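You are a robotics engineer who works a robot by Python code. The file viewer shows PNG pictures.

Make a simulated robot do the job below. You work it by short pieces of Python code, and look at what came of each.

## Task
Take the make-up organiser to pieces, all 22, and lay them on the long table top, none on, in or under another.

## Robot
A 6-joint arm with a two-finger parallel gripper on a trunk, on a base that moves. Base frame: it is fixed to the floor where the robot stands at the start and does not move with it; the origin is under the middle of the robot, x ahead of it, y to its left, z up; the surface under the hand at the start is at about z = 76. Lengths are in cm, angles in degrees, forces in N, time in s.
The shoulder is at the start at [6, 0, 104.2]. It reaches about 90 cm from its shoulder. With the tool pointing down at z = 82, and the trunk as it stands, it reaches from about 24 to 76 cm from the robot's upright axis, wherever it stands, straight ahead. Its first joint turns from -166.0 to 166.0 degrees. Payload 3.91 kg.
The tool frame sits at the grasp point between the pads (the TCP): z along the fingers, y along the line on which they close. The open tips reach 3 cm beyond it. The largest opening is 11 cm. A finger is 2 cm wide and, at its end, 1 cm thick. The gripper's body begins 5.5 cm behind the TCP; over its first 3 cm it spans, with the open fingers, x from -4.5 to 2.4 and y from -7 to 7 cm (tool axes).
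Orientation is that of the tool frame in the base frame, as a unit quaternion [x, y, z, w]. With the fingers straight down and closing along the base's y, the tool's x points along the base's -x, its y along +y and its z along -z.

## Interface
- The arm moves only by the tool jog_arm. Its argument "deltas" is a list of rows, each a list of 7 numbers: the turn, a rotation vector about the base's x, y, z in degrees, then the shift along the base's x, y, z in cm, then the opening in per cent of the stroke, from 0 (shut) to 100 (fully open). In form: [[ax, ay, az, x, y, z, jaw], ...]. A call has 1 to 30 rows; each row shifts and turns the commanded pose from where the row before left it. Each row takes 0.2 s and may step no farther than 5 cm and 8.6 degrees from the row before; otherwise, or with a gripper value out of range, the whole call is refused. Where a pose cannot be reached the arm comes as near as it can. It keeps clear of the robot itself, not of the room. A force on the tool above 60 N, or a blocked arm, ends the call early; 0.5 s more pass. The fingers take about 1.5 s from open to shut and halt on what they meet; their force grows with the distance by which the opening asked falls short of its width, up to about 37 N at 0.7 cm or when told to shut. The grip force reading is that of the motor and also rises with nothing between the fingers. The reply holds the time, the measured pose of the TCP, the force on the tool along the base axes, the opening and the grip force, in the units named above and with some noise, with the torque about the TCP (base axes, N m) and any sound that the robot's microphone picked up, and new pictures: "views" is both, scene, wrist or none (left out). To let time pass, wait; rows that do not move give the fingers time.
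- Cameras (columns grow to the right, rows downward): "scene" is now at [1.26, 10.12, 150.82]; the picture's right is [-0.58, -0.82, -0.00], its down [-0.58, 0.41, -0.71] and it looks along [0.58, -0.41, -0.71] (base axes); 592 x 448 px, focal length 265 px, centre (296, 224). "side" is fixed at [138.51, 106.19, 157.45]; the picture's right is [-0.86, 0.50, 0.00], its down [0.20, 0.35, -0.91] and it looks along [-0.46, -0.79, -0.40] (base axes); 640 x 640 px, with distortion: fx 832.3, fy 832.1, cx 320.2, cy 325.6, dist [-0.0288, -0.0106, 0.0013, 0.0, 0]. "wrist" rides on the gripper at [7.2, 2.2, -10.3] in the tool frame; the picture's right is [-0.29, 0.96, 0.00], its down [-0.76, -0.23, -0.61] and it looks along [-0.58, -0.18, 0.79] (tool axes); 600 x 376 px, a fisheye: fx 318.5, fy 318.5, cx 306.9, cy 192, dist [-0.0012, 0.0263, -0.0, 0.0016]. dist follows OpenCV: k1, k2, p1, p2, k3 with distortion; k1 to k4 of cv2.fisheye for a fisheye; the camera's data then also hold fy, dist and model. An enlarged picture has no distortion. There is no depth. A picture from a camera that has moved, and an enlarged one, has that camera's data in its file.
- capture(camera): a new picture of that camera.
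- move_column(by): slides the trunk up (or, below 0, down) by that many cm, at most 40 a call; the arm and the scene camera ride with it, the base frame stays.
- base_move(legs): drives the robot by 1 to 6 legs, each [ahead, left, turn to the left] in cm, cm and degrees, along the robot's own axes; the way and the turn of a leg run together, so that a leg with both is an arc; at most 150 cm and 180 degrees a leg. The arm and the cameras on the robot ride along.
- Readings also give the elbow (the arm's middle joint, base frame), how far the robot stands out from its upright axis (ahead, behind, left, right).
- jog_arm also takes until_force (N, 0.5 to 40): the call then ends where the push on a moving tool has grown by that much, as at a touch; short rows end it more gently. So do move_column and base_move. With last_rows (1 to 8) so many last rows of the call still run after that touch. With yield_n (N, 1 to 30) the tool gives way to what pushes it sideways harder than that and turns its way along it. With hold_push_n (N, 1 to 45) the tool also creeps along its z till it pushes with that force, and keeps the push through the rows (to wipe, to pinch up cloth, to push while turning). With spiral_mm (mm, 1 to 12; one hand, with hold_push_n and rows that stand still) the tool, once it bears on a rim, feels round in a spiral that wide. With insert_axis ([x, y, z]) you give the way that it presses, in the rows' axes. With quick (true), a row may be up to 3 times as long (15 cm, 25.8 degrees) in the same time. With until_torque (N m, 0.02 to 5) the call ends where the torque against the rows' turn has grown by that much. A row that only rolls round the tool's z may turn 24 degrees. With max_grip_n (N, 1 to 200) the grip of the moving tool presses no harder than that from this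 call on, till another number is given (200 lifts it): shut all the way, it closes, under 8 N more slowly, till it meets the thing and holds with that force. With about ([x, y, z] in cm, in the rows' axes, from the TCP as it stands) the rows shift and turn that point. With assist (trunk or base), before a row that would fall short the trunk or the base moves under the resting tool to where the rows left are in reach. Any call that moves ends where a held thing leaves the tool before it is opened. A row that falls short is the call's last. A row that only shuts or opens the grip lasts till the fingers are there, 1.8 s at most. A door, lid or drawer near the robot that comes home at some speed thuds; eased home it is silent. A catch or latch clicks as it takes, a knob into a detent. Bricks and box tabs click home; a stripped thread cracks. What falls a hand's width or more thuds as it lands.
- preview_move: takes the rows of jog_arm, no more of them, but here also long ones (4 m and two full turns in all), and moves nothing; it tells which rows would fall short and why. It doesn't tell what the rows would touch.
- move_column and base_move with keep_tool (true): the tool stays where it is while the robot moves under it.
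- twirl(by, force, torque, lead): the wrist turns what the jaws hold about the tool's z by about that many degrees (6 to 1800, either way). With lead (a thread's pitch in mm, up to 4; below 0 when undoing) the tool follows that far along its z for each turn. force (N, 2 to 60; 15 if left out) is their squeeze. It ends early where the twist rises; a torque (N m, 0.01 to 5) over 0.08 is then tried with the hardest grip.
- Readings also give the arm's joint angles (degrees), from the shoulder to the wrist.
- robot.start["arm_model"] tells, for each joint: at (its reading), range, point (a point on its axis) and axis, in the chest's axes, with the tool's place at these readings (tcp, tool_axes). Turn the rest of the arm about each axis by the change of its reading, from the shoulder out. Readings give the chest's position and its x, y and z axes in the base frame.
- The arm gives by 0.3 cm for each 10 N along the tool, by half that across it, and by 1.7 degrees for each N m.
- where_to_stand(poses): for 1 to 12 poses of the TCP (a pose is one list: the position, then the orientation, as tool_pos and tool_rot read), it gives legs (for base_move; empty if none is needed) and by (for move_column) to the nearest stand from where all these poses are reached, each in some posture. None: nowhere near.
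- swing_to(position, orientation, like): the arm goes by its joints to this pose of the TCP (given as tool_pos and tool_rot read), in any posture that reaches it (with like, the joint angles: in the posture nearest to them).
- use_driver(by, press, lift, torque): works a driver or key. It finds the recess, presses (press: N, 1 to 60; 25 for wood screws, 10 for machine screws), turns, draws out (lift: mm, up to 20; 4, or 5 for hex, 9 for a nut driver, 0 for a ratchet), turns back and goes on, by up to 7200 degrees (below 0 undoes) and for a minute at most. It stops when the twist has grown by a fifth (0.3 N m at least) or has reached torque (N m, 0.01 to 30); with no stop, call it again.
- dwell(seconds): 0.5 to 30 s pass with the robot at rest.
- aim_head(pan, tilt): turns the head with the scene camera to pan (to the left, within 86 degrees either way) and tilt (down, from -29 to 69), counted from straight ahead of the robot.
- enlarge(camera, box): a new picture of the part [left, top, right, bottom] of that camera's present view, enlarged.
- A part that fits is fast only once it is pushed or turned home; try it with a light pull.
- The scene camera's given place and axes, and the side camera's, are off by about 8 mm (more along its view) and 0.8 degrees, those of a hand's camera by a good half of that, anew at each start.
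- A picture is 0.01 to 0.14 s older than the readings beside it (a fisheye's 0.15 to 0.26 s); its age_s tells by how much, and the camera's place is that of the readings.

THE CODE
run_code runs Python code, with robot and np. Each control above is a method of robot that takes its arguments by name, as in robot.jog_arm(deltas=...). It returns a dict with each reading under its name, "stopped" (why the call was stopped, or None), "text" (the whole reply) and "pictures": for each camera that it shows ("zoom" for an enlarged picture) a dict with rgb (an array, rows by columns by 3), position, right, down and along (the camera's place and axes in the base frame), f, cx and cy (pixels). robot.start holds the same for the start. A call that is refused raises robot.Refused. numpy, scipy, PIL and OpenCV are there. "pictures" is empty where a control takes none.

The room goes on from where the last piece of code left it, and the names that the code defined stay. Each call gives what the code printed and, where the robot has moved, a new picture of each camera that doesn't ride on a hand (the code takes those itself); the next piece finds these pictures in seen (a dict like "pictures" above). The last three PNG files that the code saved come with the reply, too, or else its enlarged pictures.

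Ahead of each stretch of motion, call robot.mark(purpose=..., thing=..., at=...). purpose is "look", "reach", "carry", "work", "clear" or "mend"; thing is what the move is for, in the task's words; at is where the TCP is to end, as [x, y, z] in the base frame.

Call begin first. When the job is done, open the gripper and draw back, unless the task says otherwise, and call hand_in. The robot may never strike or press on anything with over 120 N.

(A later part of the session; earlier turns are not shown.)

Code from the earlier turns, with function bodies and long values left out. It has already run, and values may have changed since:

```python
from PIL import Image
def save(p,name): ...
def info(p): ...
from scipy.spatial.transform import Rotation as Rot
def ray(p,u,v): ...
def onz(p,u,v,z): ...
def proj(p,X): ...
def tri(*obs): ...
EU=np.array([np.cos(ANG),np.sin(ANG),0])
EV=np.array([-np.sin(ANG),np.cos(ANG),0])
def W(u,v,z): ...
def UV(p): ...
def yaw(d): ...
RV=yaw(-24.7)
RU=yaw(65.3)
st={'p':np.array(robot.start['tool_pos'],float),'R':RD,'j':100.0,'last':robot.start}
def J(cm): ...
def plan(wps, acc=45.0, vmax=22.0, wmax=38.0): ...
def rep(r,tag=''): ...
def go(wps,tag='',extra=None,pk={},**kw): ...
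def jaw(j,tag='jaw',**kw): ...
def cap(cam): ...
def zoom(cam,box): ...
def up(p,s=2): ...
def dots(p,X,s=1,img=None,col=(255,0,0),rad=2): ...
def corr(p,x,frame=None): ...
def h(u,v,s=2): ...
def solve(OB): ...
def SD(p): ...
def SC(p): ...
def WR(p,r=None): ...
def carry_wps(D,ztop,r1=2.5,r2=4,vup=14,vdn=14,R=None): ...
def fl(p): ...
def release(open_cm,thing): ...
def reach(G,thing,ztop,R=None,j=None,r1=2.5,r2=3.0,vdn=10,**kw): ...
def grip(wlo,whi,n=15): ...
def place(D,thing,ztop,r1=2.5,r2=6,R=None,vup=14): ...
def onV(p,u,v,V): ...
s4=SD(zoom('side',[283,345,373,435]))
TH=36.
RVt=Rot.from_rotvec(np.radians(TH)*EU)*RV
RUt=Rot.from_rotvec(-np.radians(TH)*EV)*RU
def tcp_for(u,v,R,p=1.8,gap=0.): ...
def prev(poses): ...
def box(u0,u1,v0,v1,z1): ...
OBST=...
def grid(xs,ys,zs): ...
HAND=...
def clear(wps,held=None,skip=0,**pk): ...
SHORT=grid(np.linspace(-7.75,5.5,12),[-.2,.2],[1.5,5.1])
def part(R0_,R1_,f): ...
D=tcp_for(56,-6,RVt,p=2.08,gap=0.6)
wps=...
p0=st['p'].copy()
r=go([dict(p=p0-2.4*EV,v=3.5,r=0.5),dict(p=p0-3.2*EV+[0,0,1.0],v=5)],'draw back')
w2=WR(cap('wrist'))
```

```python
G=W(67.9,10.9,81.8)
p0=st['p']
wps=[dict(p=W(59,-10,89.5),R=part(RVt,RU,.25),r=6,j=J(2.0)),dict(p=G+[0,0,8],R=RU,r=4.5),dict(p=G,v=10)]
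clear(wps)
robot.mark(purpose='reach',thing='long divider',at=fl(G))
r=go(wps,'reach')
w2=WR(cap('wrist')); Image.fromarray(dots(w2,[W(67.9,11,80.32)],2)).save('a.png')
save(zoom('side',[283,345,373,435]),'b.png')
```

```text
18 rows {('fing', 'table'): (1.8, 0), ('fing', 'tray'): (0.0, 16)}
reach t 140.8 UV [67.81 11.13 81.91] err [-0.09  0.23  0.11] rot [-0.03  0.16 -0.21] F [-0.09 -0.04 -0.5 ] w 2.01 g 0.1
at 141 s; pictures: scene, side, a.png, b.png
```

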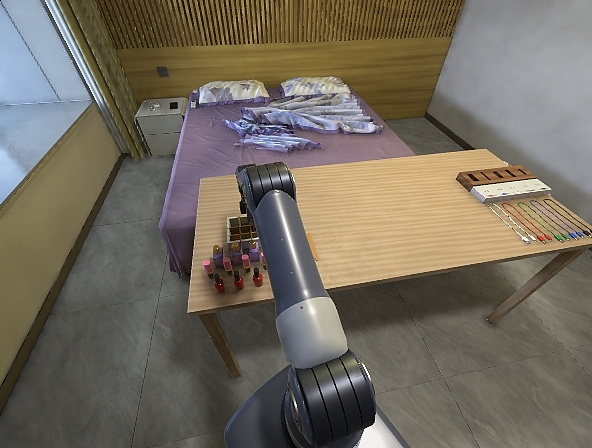

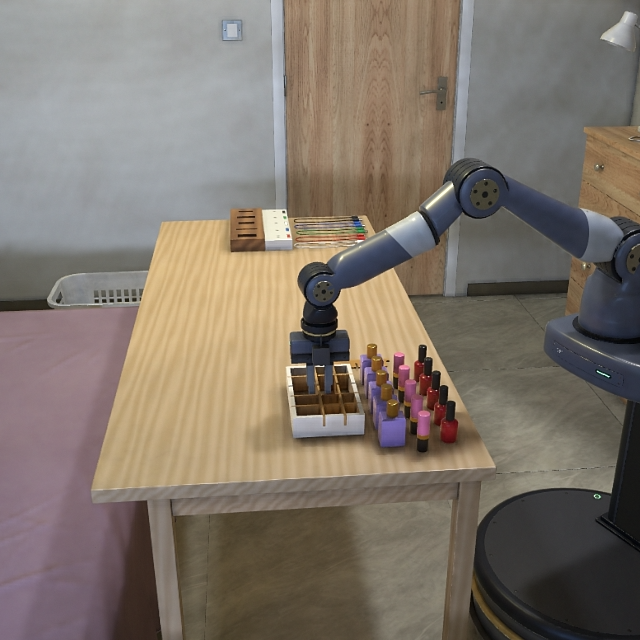

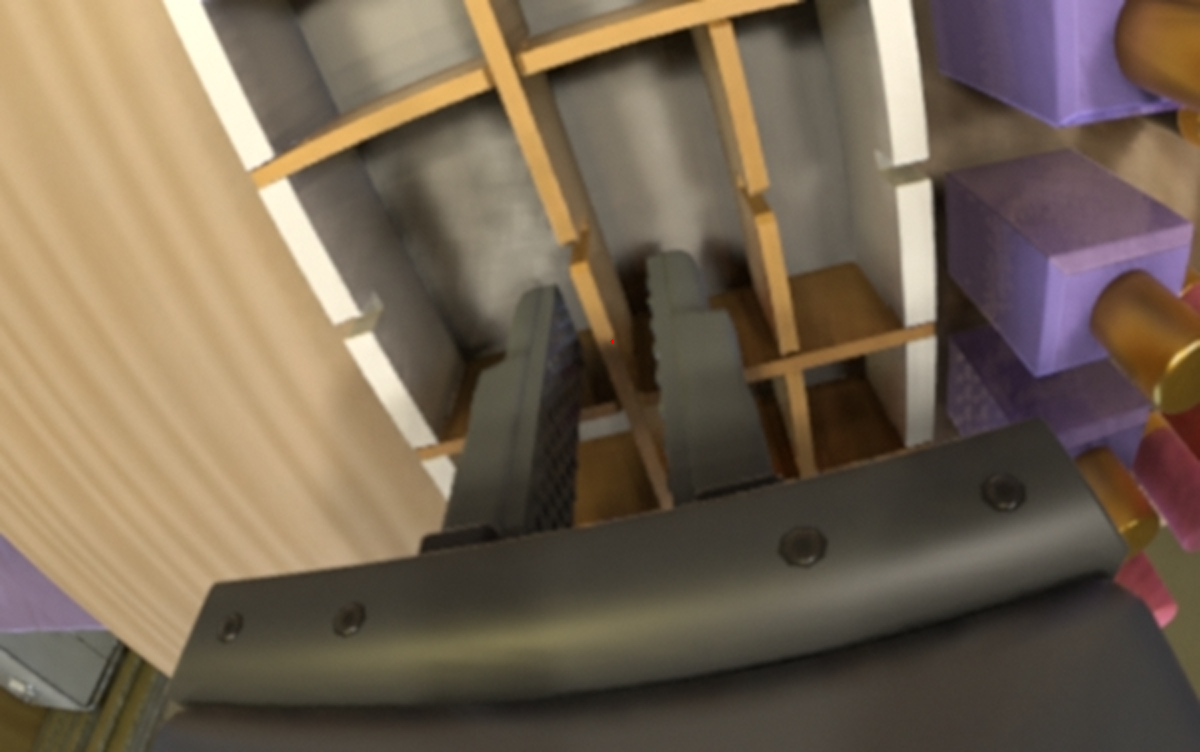

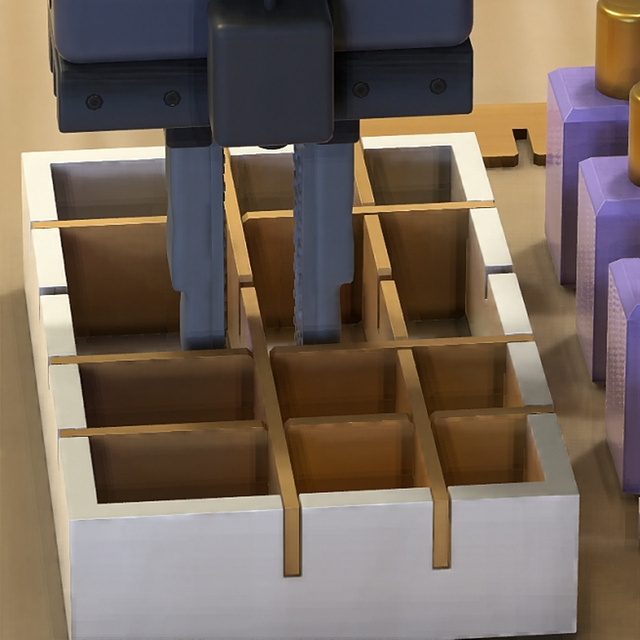

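```python
grip(0.1,0.6,n=25)
robot.mark(purpose='carry',thing='long divider',at=fl(st['p']+[0,0,4.3]))
r=go([dict(p=st['p']+[0,0,4.3],v=2.5)],'pull',until_force=8)
w2=WR(cap('wrist')); Image.fromarray(up(w2)).save('a.png')
s4=SD(zoom('side',[283,345,373,435])); save(s4,'b.png')
```

```text
grip t 142.6 UV [67.97 11.12 81.92] err [0.07 0.22 0.12] rot [-0.06 -0.1  -0.21] F [ 3.82  0.55 -0.9 ] w 0.31 g 23.0  
pull t 144.7 UV [67.83 11.1  86.08] err [-0.07  0.2  -0.02] rot [-0.03  0.16 -0.05] F [-0.5  -0.12 -0.3 ] w 0.31 g 23.5
at 145 s; pictures: scene, side, a.png, b.png
```

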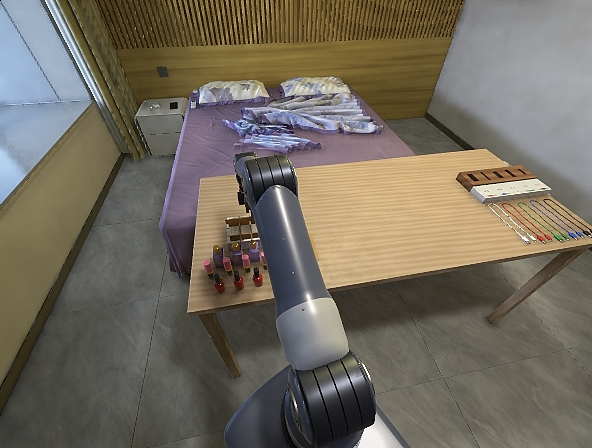

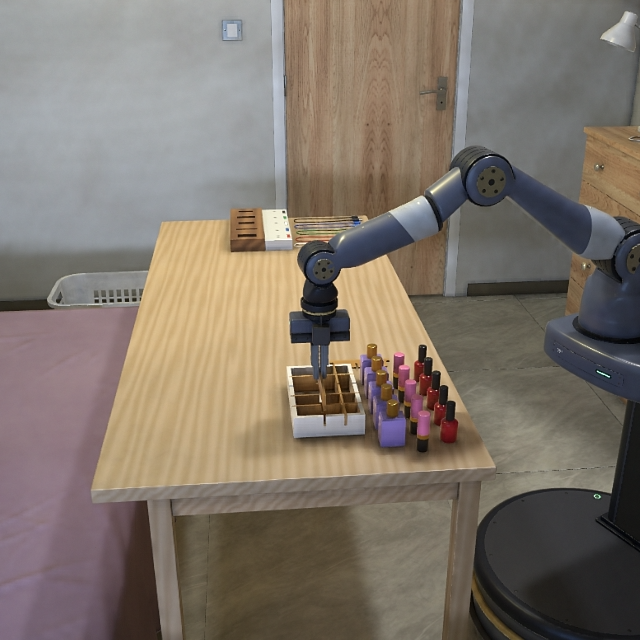

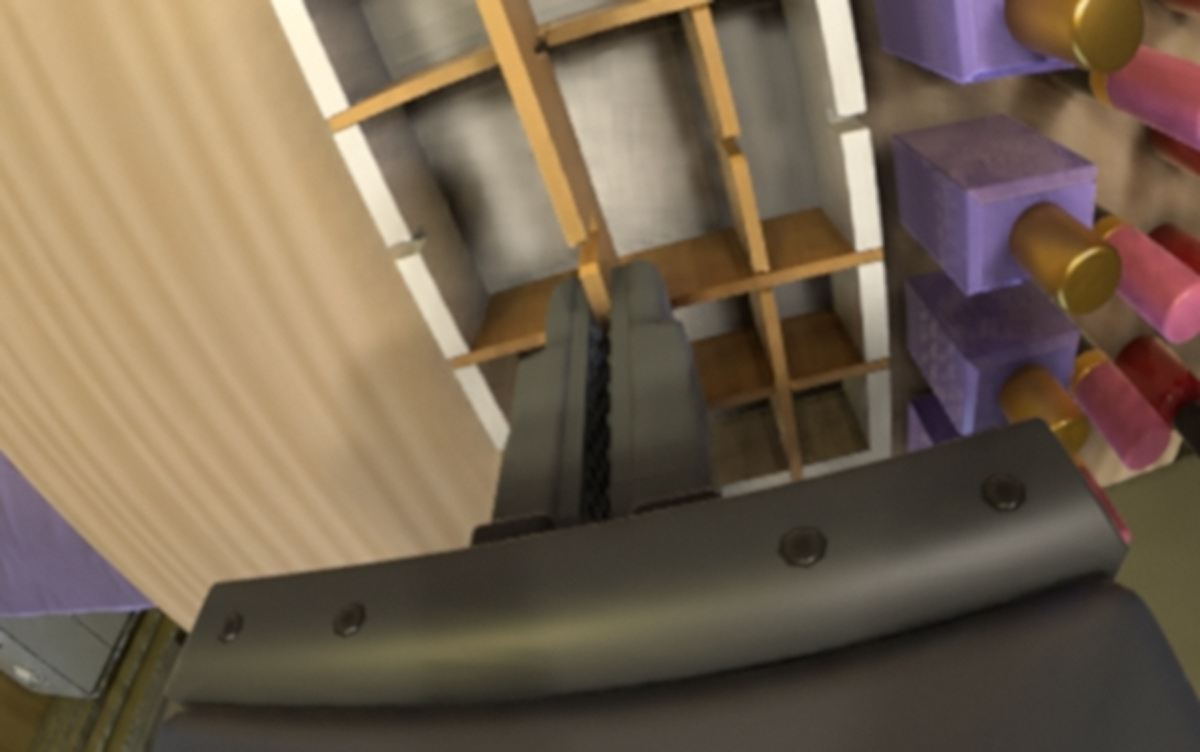

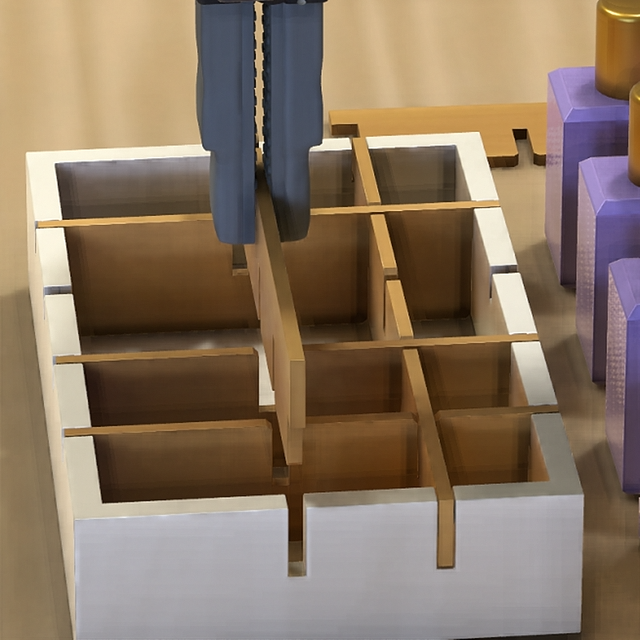

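```python
LONG=grid(np.linspace(-10.6,10.6,20),[-.2,.2],[1.5,5.1])
D=tcp_for(77.5,-16,RUt,p=2.08); D[2]=80.24
wps=[dict(p=W(67.9,10.9,88.5),r=2,v=12),dict(p=W(73.3,-16,87.5),R=part(RU,RUt,.9),r=6),dict(p=D+[0,0,2.5],R=RUt,r=1.5,v=12),dict(p=D+[0,0,.7],v=8,r=.3),dict(p=D,v=2)]
clear(wps,LONG)
robot.mark(purpose='carry',thing='long divider',at=fl(D))
r=go(wps,'carry'); print(r['joint angles'])
w2=WR(cap('wrist')); Image.fromarray(up(w2)).save('a.png')
save(zoom('side',[230,270,360,400]),'b.png'); save(zoom('scene',[260,170,380,270]),'c.png')
```

```text
13 rows {('fing', 'tray'): (2.9, 0), ('held', 'tray'): (0.8, 0), ('held', 'table'): (0.0, 12), ('fing', 'table'): (1.0, 12)}
carry t 147.7 UV [ 74.43 -15.86  80.16] err [-0.09  0.14 -0.08] rot [-0.23 -0.08 -0.2 ] F [-0.27  0.1   1.9 ] w 0.31 g 23.4  
[42.5, 72.0, 0.0, 52.5, 27.0, 22.8, -129.7]
at 148 s; pictures: scene, side, a.png, b.png, c.png
```

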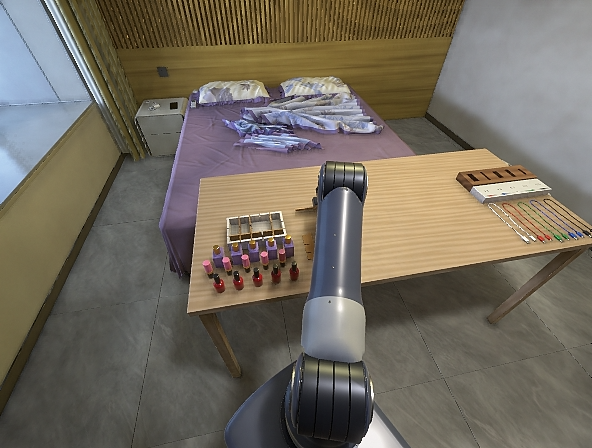

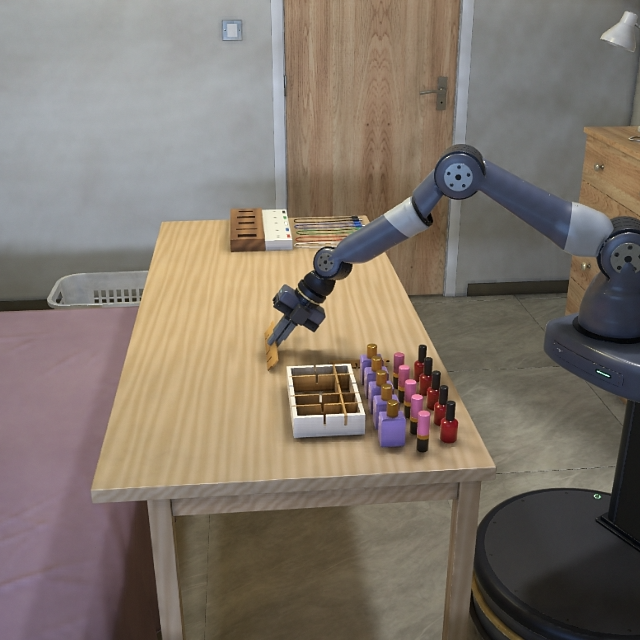

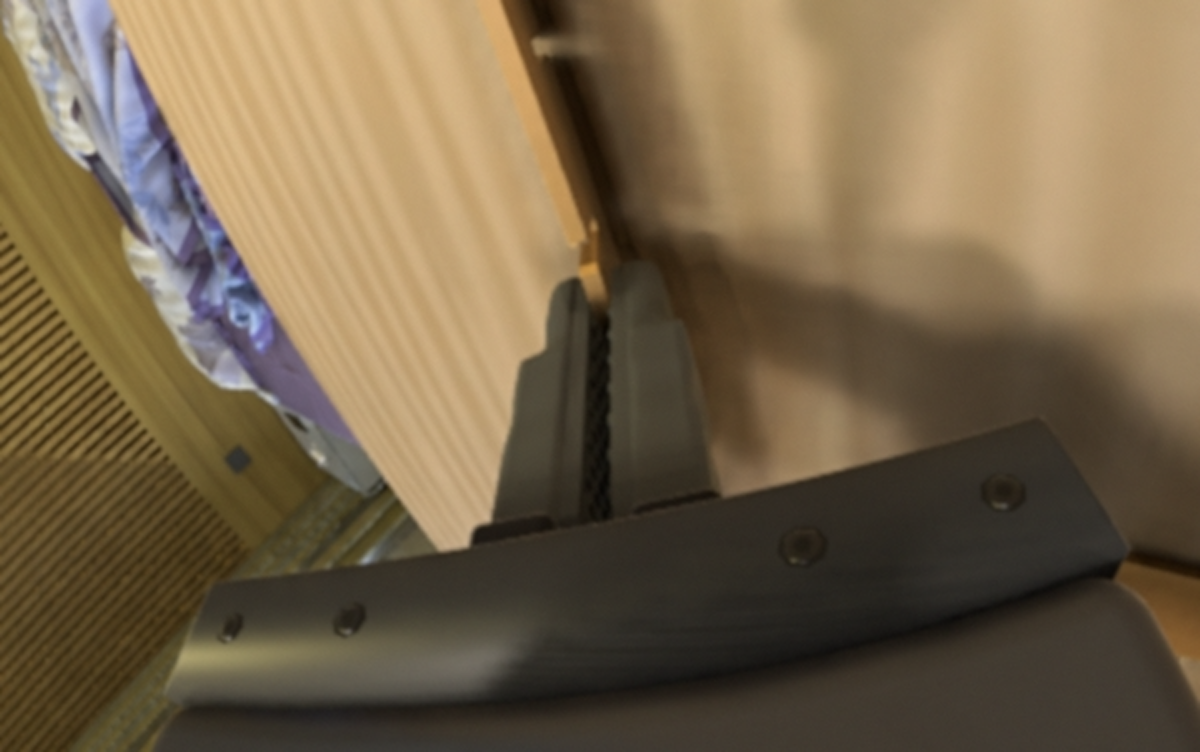

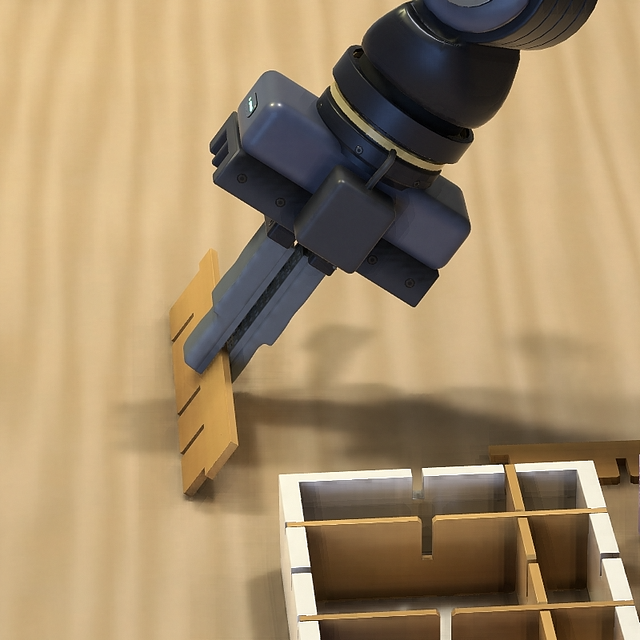

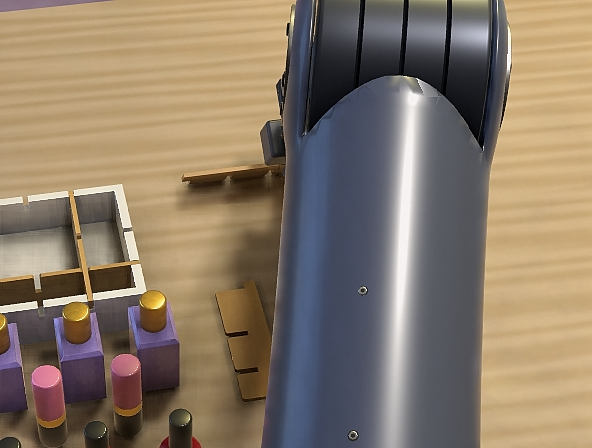

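```python
def letdown(back,thing):
    release(1.6,thing); p0=st['p'].copy()
    robot.mark(purpose='clear',thing=thing,at=fl(p0+3.2*back+[0,0,1.0]))
    r=go([dict(p=p0+2.4*back,v=3.5,r=0.5),dict(p=p0+3.2*back+[0,0,1.0],v=5)],'draw back'); assert not r['stopped']
letdown(-EU,'long divider')
save(zoom('side',[230,270,360,400]),'c.png')
G=W(65.9,4.9,81.8)
wps=[dict(p=W(68.5,-13,89),R=part(RUt,RV,.25),r=6,j=J(2.0)),dict(p=G+[0,0,8],R=RV,r=4.5),dict(p=G,v=10)]
clear(wps)
robot.mark(purpose='reach',thing='short divider',at=fl(G))
r=go(wps,'reach')
w2=WR(cap('wrist')); Image.fromarray(dots(w2,[W(65.9,5,80.32)],2)).save('a.png')
save(zoom('side',[250,315,380,445]),'b.png')
```

```text
open t 148.3 UV [ 74.37 -15.91  79.99] err [-0.14  0.09 -0.25] rot [-0.23 -0.08 -0.2 ] F [-0.05 -0.13 -0.3 ] w 1.59 g 0.0  
draw back t 150.0 UV [ 71.25 -15.82  81.25] err [-0.06  0.18  0.01] rot [-0.19 -0.23 -0.19] F [ 0.24  0.44 -0.3 ] w 1.59 g 0.1  
18 rows {('fing', 'table'): (1.8, 0), ('fing', 'tray'): (0.0, 16)}
reach t 154.1 UV [65.75  4.86 81.63] err [-0.15 -0.04 -0.17] rot [-0.25  0.06  0.21] F [ 0.75 -0.2   0.  ] w 2.0 g 0.1
at 154 s; pictures: scene, side, c.png, a.png, b.png
```

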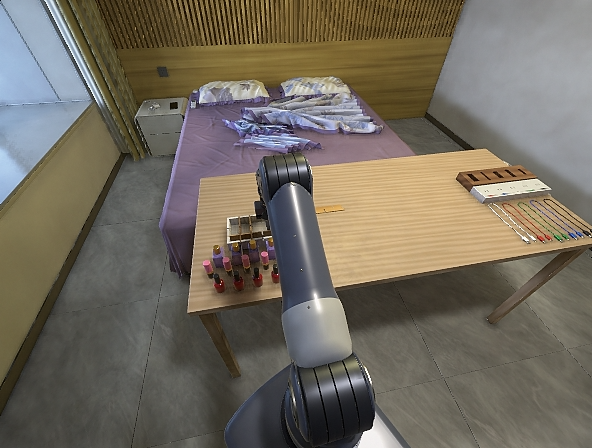

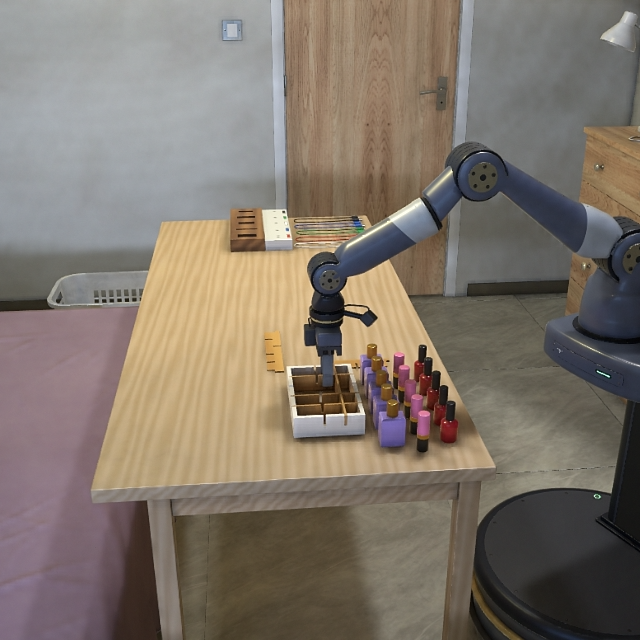

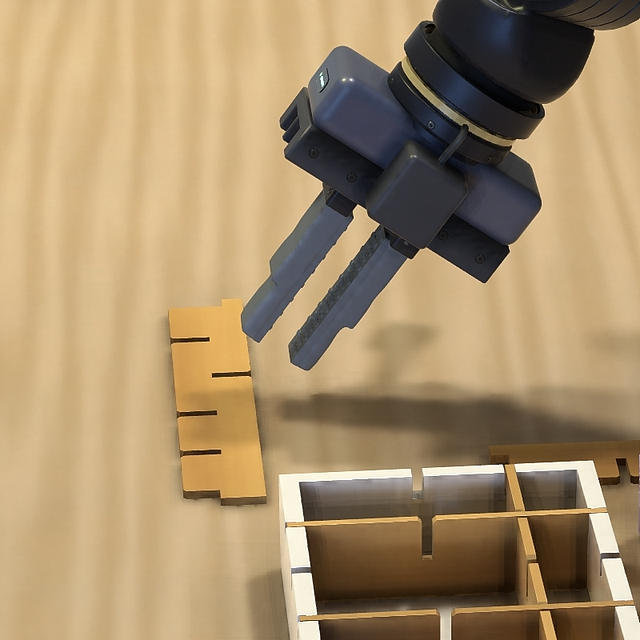

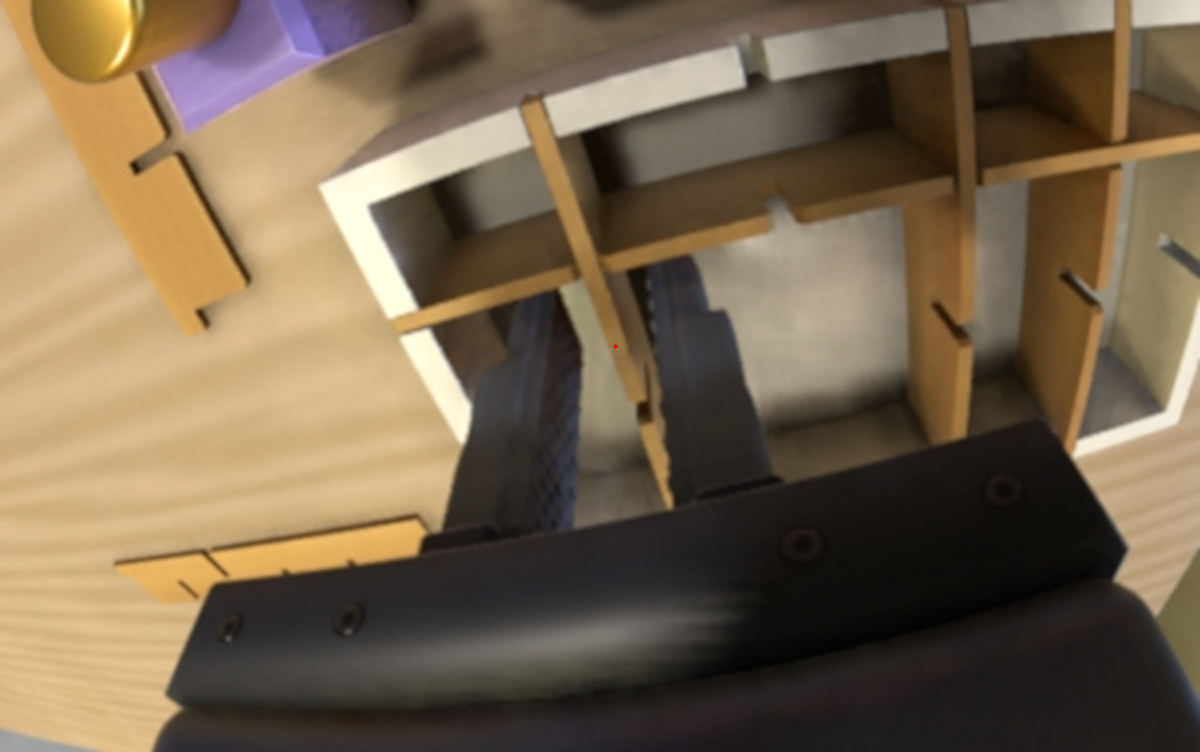

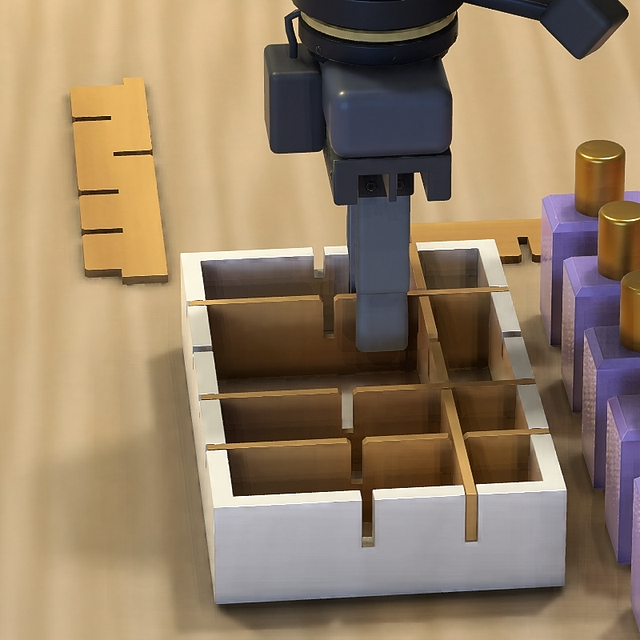

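```python
def lay_short(v):
    p0=st['p'].copy(); u0=UV(p0)[0]
    D=tcp_for(56,v,RVt,p=2.08); D[2]=80.24
    vm=-8.5 if v>-15 else -11
    wps=[dict(p=p0+[0,0,3.3],v=4,r=0.3),dict(p=p0+[0,0,6.8],r=2,v=12),dict(p=W(63.5,vm,88),R=part(RV,RVt,.55),r=7),dict(p=D+[0,0,3.5],R=RVt,r=2.5,v=18),dict(p=D+[0,0,.7],v=8,r=.3),dict(p=D,v=2)]
    clear(wps,SHORT,skip=6)
    robot.mark(purpose='carry',thing='short divider',at=fl(D))
    r=go(wps,'carry'); assert not r['stopped'] and r['width']>0.2
def reach_short(v):
    G=W(65.85,v,81.8); q=UV(st['p'])
    wps=[dict(p=W(58.5,q[1]+3,89.5),R=part(RVt,RV,.3),r=6,j=J(2.0)),dict(p=W(65,-3,90),R=part(RVt,RV,.75),r=5),dict(p=G+[0,0,7.5],R=RV,r=4.0),dict(p=G,v=10)]
    clear(wps)
    robot.mark(purpose='reach',thing='short divider',at=fl(G))
    r=go(wps,'reach'); assert not r['stopped']
grip(0.1,0.6,n=25)
lay_short(-12.2)
save(zoom('scene',[270,200,370,280]),'c.png')
letdown(-EV,'short divider')
reach_short(12.9)
w2=WR(cap('wrist')); Image.fromarray(dots(w2,[W(65.85,13,80.32)],2)).save('a.png')
save(zoom('side',[250,305,400,455]),'b.png')
```

```text
grip t 155.5 UV [65.9   5.02 81.79] err [ 0.    0.12 -0.01] rot [0.31 0.19 0.1 ] F [-0.2   2.11  0.2 ] w 0.29 g 22.7  
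15 rows {('held', 'perf'): (1.8, 7), ('held', 'pcap'): (1.9, 7), ('held', 'tray'): (2.9, 6), ('held', 'table'): (0.0, 14), ('fing', 'table'): (1.0, 14)}
carry t 158.8 UV [ 55.96 -15.18  80.22] err [-0.04  0.   -0.02] rot [-0.04  0.25  0.01] F [-0.13  0.27  1.2 ] w 0.29 g 23.3  
open t 159.4 UV [ 55.81 -15.03  80.09] err [-0.19  0.15 -0.15] rot [-0.06 -0.17  0.11] F [ 1.19  0.77 -0.2 ] w 1.58 g 0.1  
draw back t 160.9 UV [ 55.88 -18.35  81.16] err [-0.12  0.04 -0.08] rot [ 0.02 -0.    0.05] F [-0.06 -0.36 -0.1 ] w 1.58 g 0.1  
14 rows {('fing', 'table'): (1.8, 0), ('fing', 'tray'): (0.0, 12)}
reach t 164.2 UV [65.8  13.06 81.7 ] err [-0.05  0.16 -0.1 ] rot [ 0.    0.   -0.12] F [-0.41 -0.08 -0.3 ] w 1.93 g 0.1
at 164 s; pictures: scene, side, c.png, a.png, b.png
```

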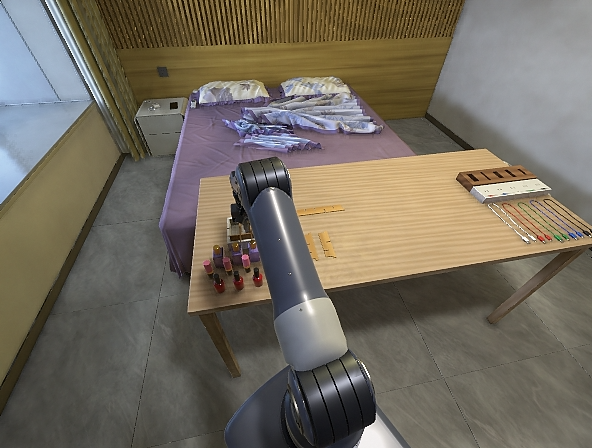

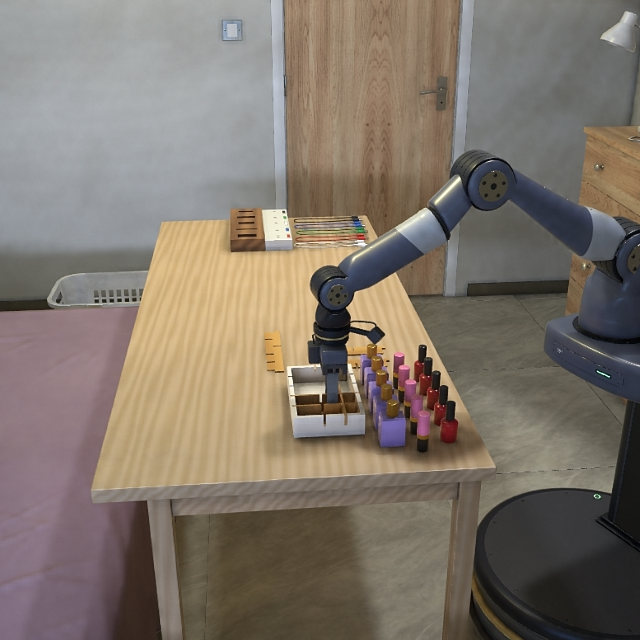

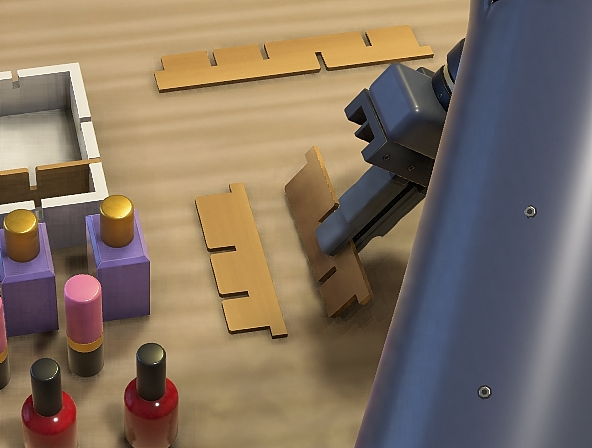

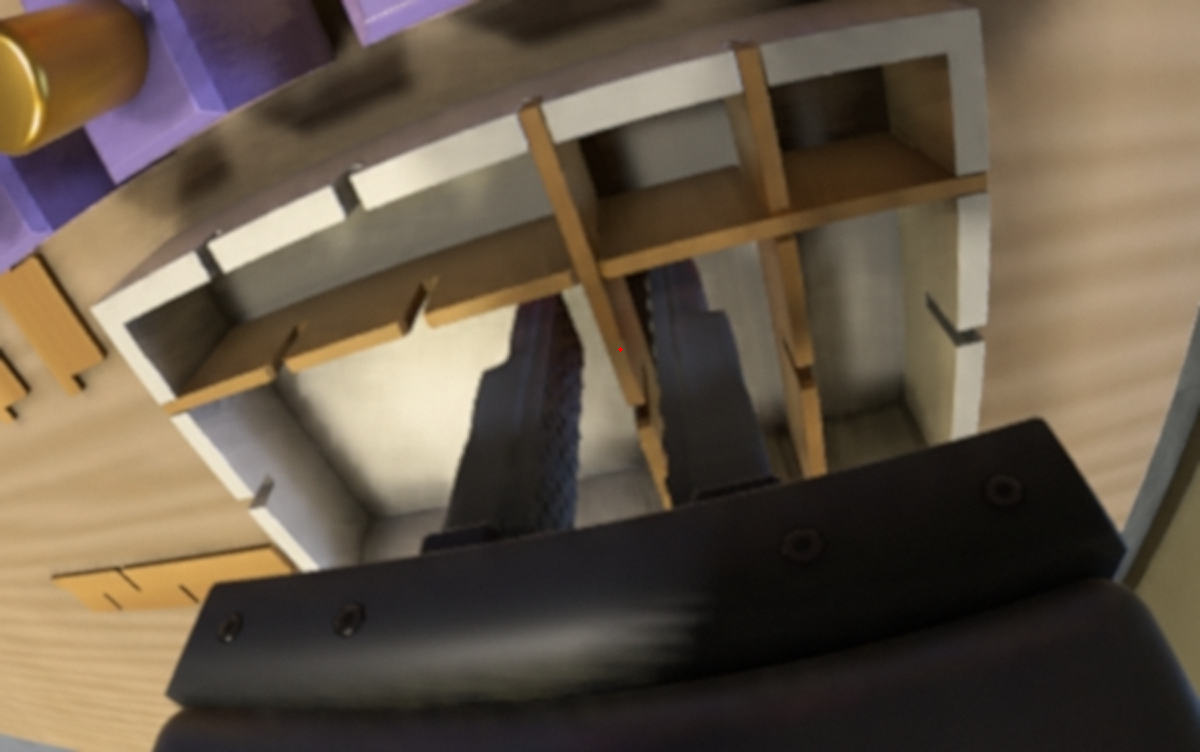

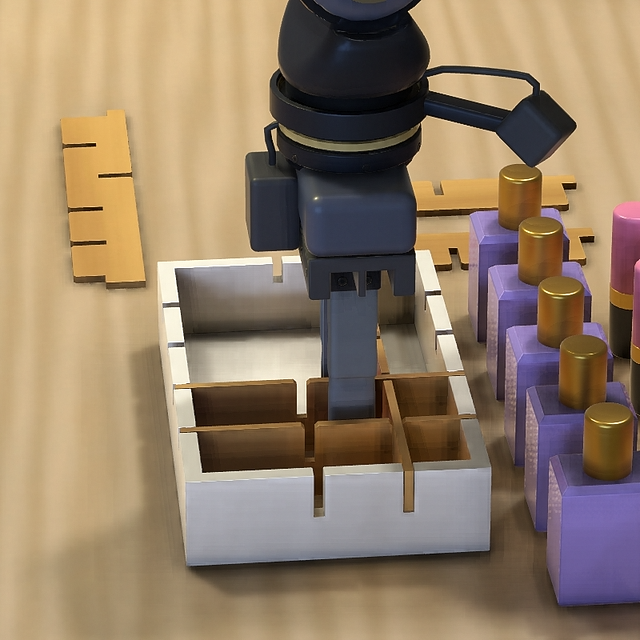

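```python
grip(0.1,0.6,n=25)
lay_short(-18.4)
letdown(-EV,'short divider')
save(zoom('scene',[270,190,390,285]),'c.png')
G=W(63.95,10.9,81.8); q=UV(st['p'])
wps=[dict(p=W(58,q[1]+4,89.5),R=part(RVt,RU,.25),r=6,j=J(1.8)),dict(p=G+[0,0,8.5],R=RU,r=4.5),dict(p=G,v=10)]
clear(wps)
robot.mark(purpose='reach',thing='long divider',at=fl(G))
r=go(wps,'reach')
w2=WR(cap('wrist')); Image.fromarray(dots(w2,[W(63.9,11,80.32)],2)).save('a.png')
save(zoom('side',[250,305,400,455]),'b.png')
```

```text
grip t 164.9 UV [65.8  13.08 81.7 ] err [-0.05  0.18 -0.1 ] rot [ 0.    0.   -0.12] F [1.39 0.09 1.7 ] w 0.32 g 19.7  
18 rows {('held', 'perf'): (1.7, 9), ('held', 'pcap'): (1.7, 9), ('held', 'tray'): (2.9, 8), ('held', 'table'): (0.0, 17), ('fing', 'table'): (1.0, 17)}
carry t 169.1 UV [ 55.91 -21.28  80.24] err [-0.09  0.11  0.  ] rot [-0.09 -0.17  0.13] F [-0.22  0.01  0.  ] w 0.29 g 22.4  
open t 169.6 UV [ 55.89 -21.2   80.13] err [-0.11  0.18 -0.11] rot [0.12 0.02 0.05] F [-0.21  0.45  0.2 ] w 1.61 g 0.0  
draw back t 171.2 UV [ 55.94 -24.43  81.14] err [-0.06  0.15 -0.1 ] rot [0.12 0.02 0.05] F [ 0.29 -0.64  0.3 ] w 1.61 g 0.1  
18 rows {('fing', 'table'): (1.8, 0), ('fing', 'tray'): (0.0, 16), ('fing', 'perf'): (3.0, 17), ('hand', 'pcap'): (2.8, 17)}
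reach t 175.3 UV [63.81 11.12 81.66] err [-0.14  0.22 -0.14] rot [-0.06 -0.1  -0.05] F [-0.55 -0.25 -0.2 ] w 1.81 g 0.1
at 175 s; pictures: scene, side, c.png, a.png, b.png
```

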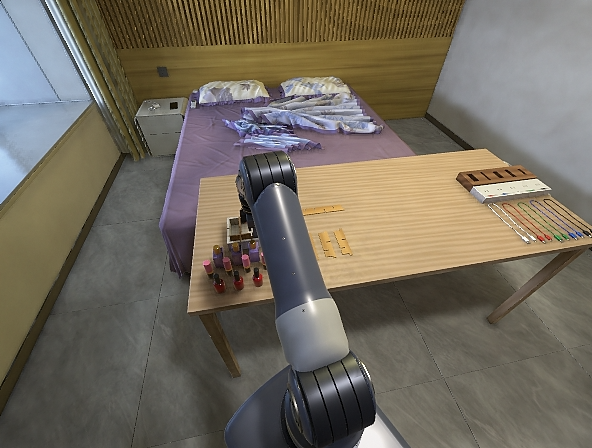

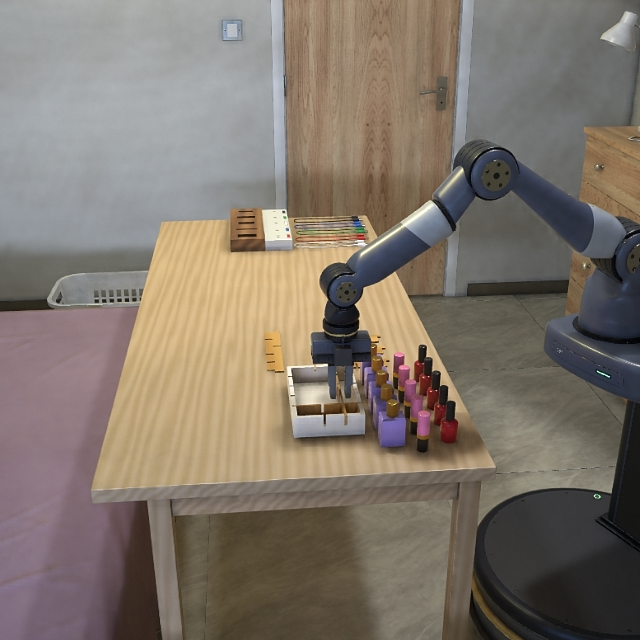

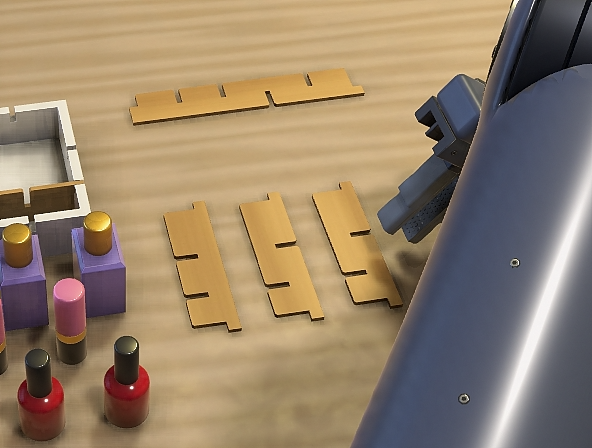

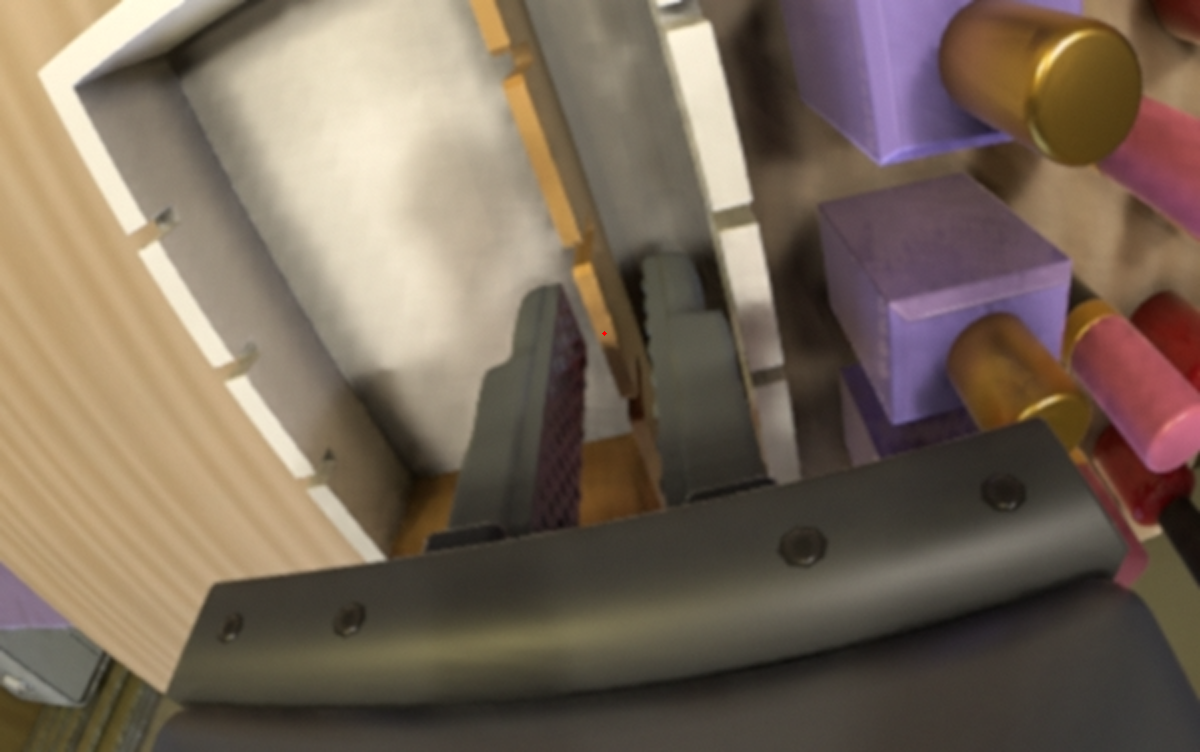

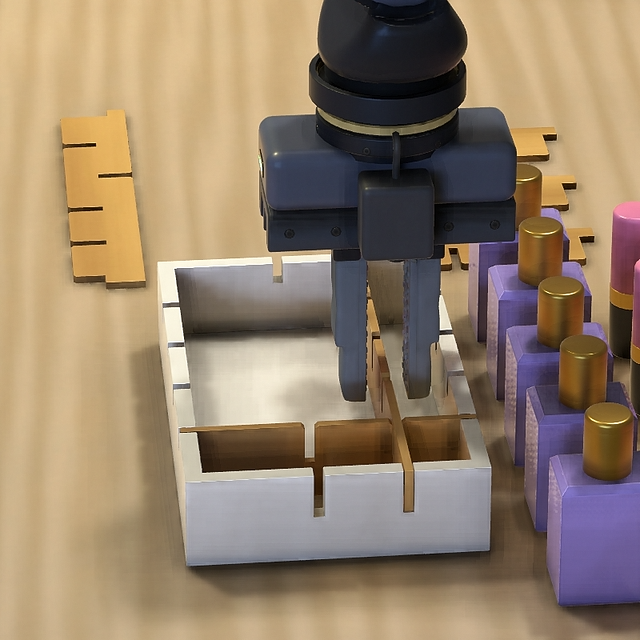

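```python
grip(0.1,0.6,n=25)
p0=st['p'].copy()
D=tcp_for(71.3,-16,RUt,p=2.08); D[2]=80.26
wps=[dict(p=p0+[0,0,3.3],v=4,r=0.3),dict(p=p0+[0,0,6.8],r=2,v=12),dict(p=W(67.8,-16,88),R=part(RU,RUt,.8),r=5.5),dict(p=D+[0,0,2.5],R=RUt,r=1.5,v=12),dict(p=D+[0,0,.7],v=8,r=.3),dict(p=D,v=2)]
clear(wps,LONG,skip=6)
robot.mark(purpose='carry',thing='long divider',at=fl(D))
r=go(wps,'carry'); print(r['joint angles']); assert not r['stopped'] and r['width']>0.2
letdown(-EU,'long divider')
save(zoom('side',[250,270,400,420]),'c.png')
G=W(65.9,16.85,81.8)
wps=[dict(p=W(65.3,-13,89),R=part(RUt,RV,.25),r=6,j=J(2.0)),dict(p=G+[0,0,8],R=RV,r=4.5),dict(p=G,v=10)]
clear(wps)
robot.mark(purpose='reach',thing='short divider',at=fl(G))
r=go(wps,'reach')
w2=WR(cap('wrist')); Image.fromarray(dots(w2,[W(65.9,17,80.32)],2)).save('a.png')
save(zoom('side',[250,305,400,455]),'b.png')
```

```text
grip t 176.0 UV [63.98 11.2  81.71] err [ 0.03  0.3  -0.09] rot [-0.1   0.06 -0.05] F [1.38 1.07 0.3 ] w 0.33 g 15.4  
17 rows {('held', 'tray'): (2.9, 6), ('held', 'table'): (0.0, 16), ('fing', 'table'): (1.0, 16)}
carry t 179.7 UV [ 68.38 -15.76  80.05] err [ 0.07  0.24 -0.21] rot [-0.34  0.08  0.03] F [ 0.63  0.07 -0.7 ] w 0.31 g 23.0  
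[44.4, 65.1, 0.0, 68.7, 44.0, 16.2, -149.2]
open t 180.3 UV [ 68.35 -15.73  80.09] err [ 0.03  0.27 -0.17] rot [ 0.04  0.01 -0.01] F [-0.06  0.85  0.4 ] w 1.58 g 0.1  
draw back t 182.0 UV [ 65.   -15.92  80.98] err [-0.12  0.08 -0.28] rot [ 0.04  0.01 -0.01] F [1.03 0.15 0.6 ] w 1.58 g 0.1  
18 rows {('fing', 'table'): (1.8, 0), ('fing', 'tray'): (0.0, 16)}
reach t 186.2 UV [65.99 17.01 81.71] err [ 0.09  0.16 -0.09] rot [-0.02  0.11 -0.12] F [ 0.11  0.49 -0.4 ] w 1.99 g 0.0
at 186 s; pictures: scene, side, c.png, a.png, b.png
```

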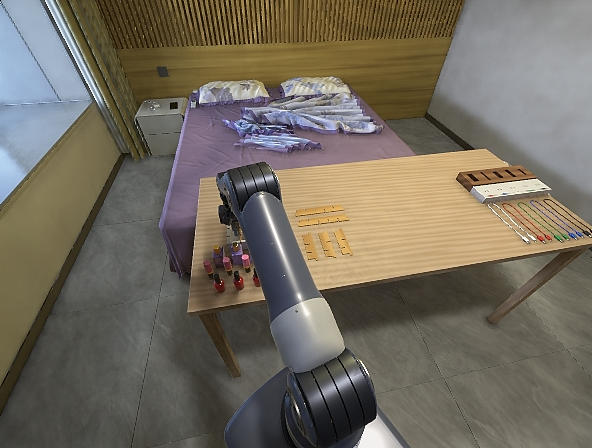

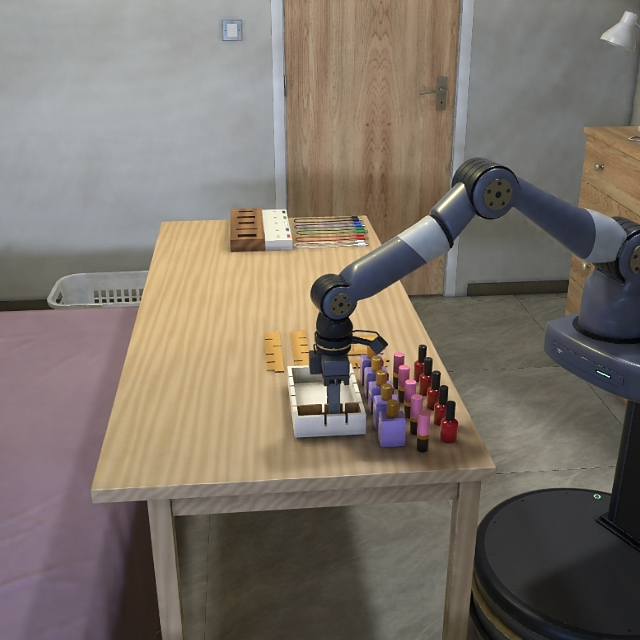

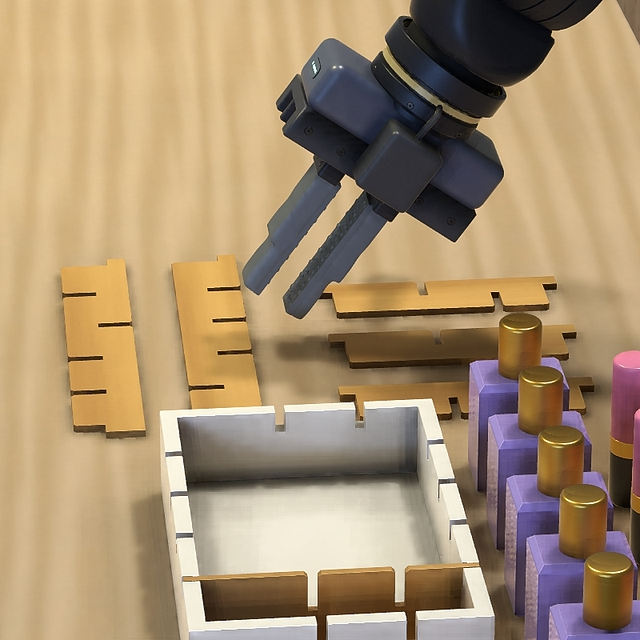

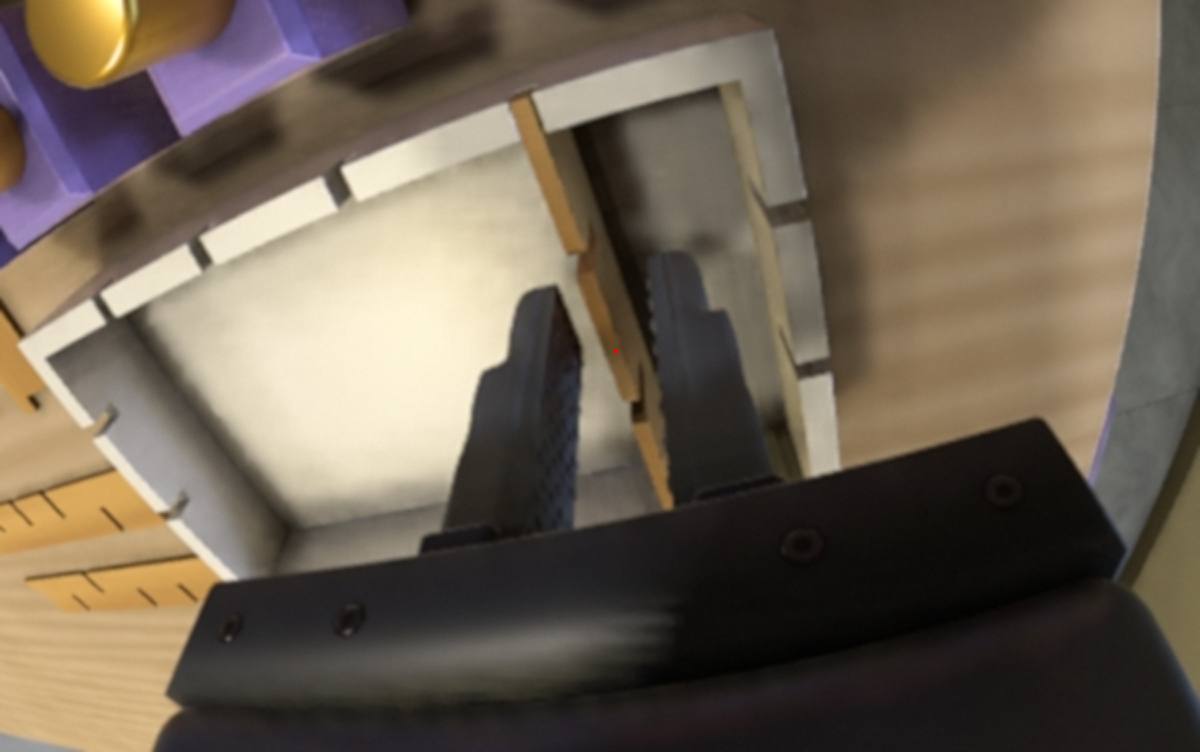

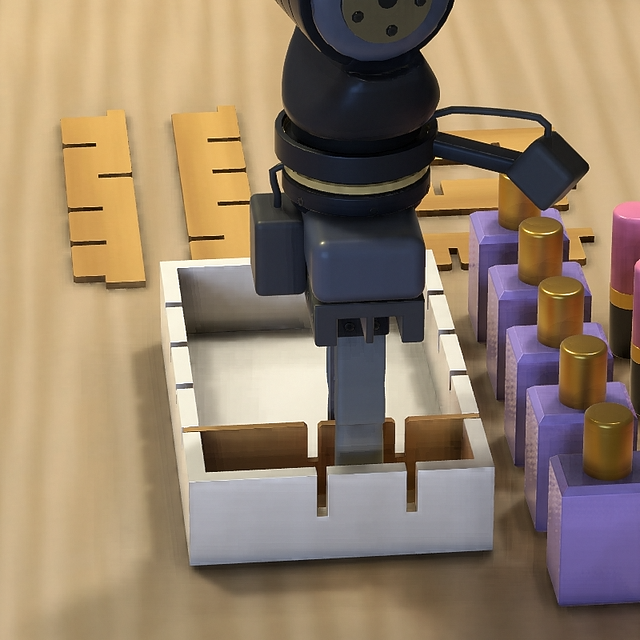

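```python
Dl=tcp_for(56,-24.6,RVt,p=2.08)
pv=prev([(W(63.5,-11,88),part(RV,RVt,.55)),(Dl+[0,0,3.5],RVt),(Dl,RVt),(Dl-3.2*EV+[0,0,1],RVt)])['text']; print(pv); assert pv.startswith('every')
grip(0.1,0.6,n=25)
lay_short(-24.6)
letdown(-EV,'short divider')
E=W(44,-30,101)
wps=[dict(p=st['p']+[0,0,6]-1*EU,r=4,j=J(2.5),R=part(RVt,RV,.1)),dict(p=E,R=RV,j=100)]
clear(wps)
robot.mark(purpose='clear',thing='make-up organiser',at=fl(E))
r=go(wps,'clear')
save(zoom('scene',[190,185,390,310]),'a.png')
save(zoom('side',[245,275,475,465]),'b.png')
save(zoom('side',[215,190,385,270]),'c.png')
```

```text
every row is in reach
grip t 187.9 UV [65.91 16.99 81.63] err [ 0.01  0.14 -0.17] rot [ 0.17  0.27 -0.26] F [ 0.52 -1.85  1.3 ] w 0.3 g 22.4  
20 rows {('held', 'perf'): (1.6, 9), ('held', 'pcap'): (1.6, 9), ('held', 'tray'): (2.9, 9), ('held', 'table'): (0.0, 19), ('fing', 'table'): (1.0, 19)}
carry t 192.3 UV [ 55.85 -27.54  80.14] err [-0.15  0.04 -0.1 ] rot [ 0.13 -0.01  0.16] F [ 0.57 -0.29 -0.8 ] w 0.3 g 22.7  
open t 192.9 UV [ 55.84 -27.49  80.16] err [-0.16  0.09 -0.08] rot [0.11 0.09 0.2 ] F [-0.2   0.68  0.7 ] w 1.6 g 0.1  
draw back t 194.5 UV [ 55.75 -30.68  81.14] err [-0.25  0.11 -0.1 ] rot [0.1  0.13 0.09] F [ 0.12 -0.5   0.6 ] w 1.6 g 0.1  
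9 rows {('fing', 'table'): (1.8, 0)}
clear t 196.8 UV [ 43.83 -29.9  100.94] err [-0.17  0.1  -0.06] rot [ 0.2   0.16 -0.01] F [ 0.5   0.12 -1.2 ] w 10.96 g 0.1
at 197 s; pictures: scene, side, a.png, b.png, c.png
```

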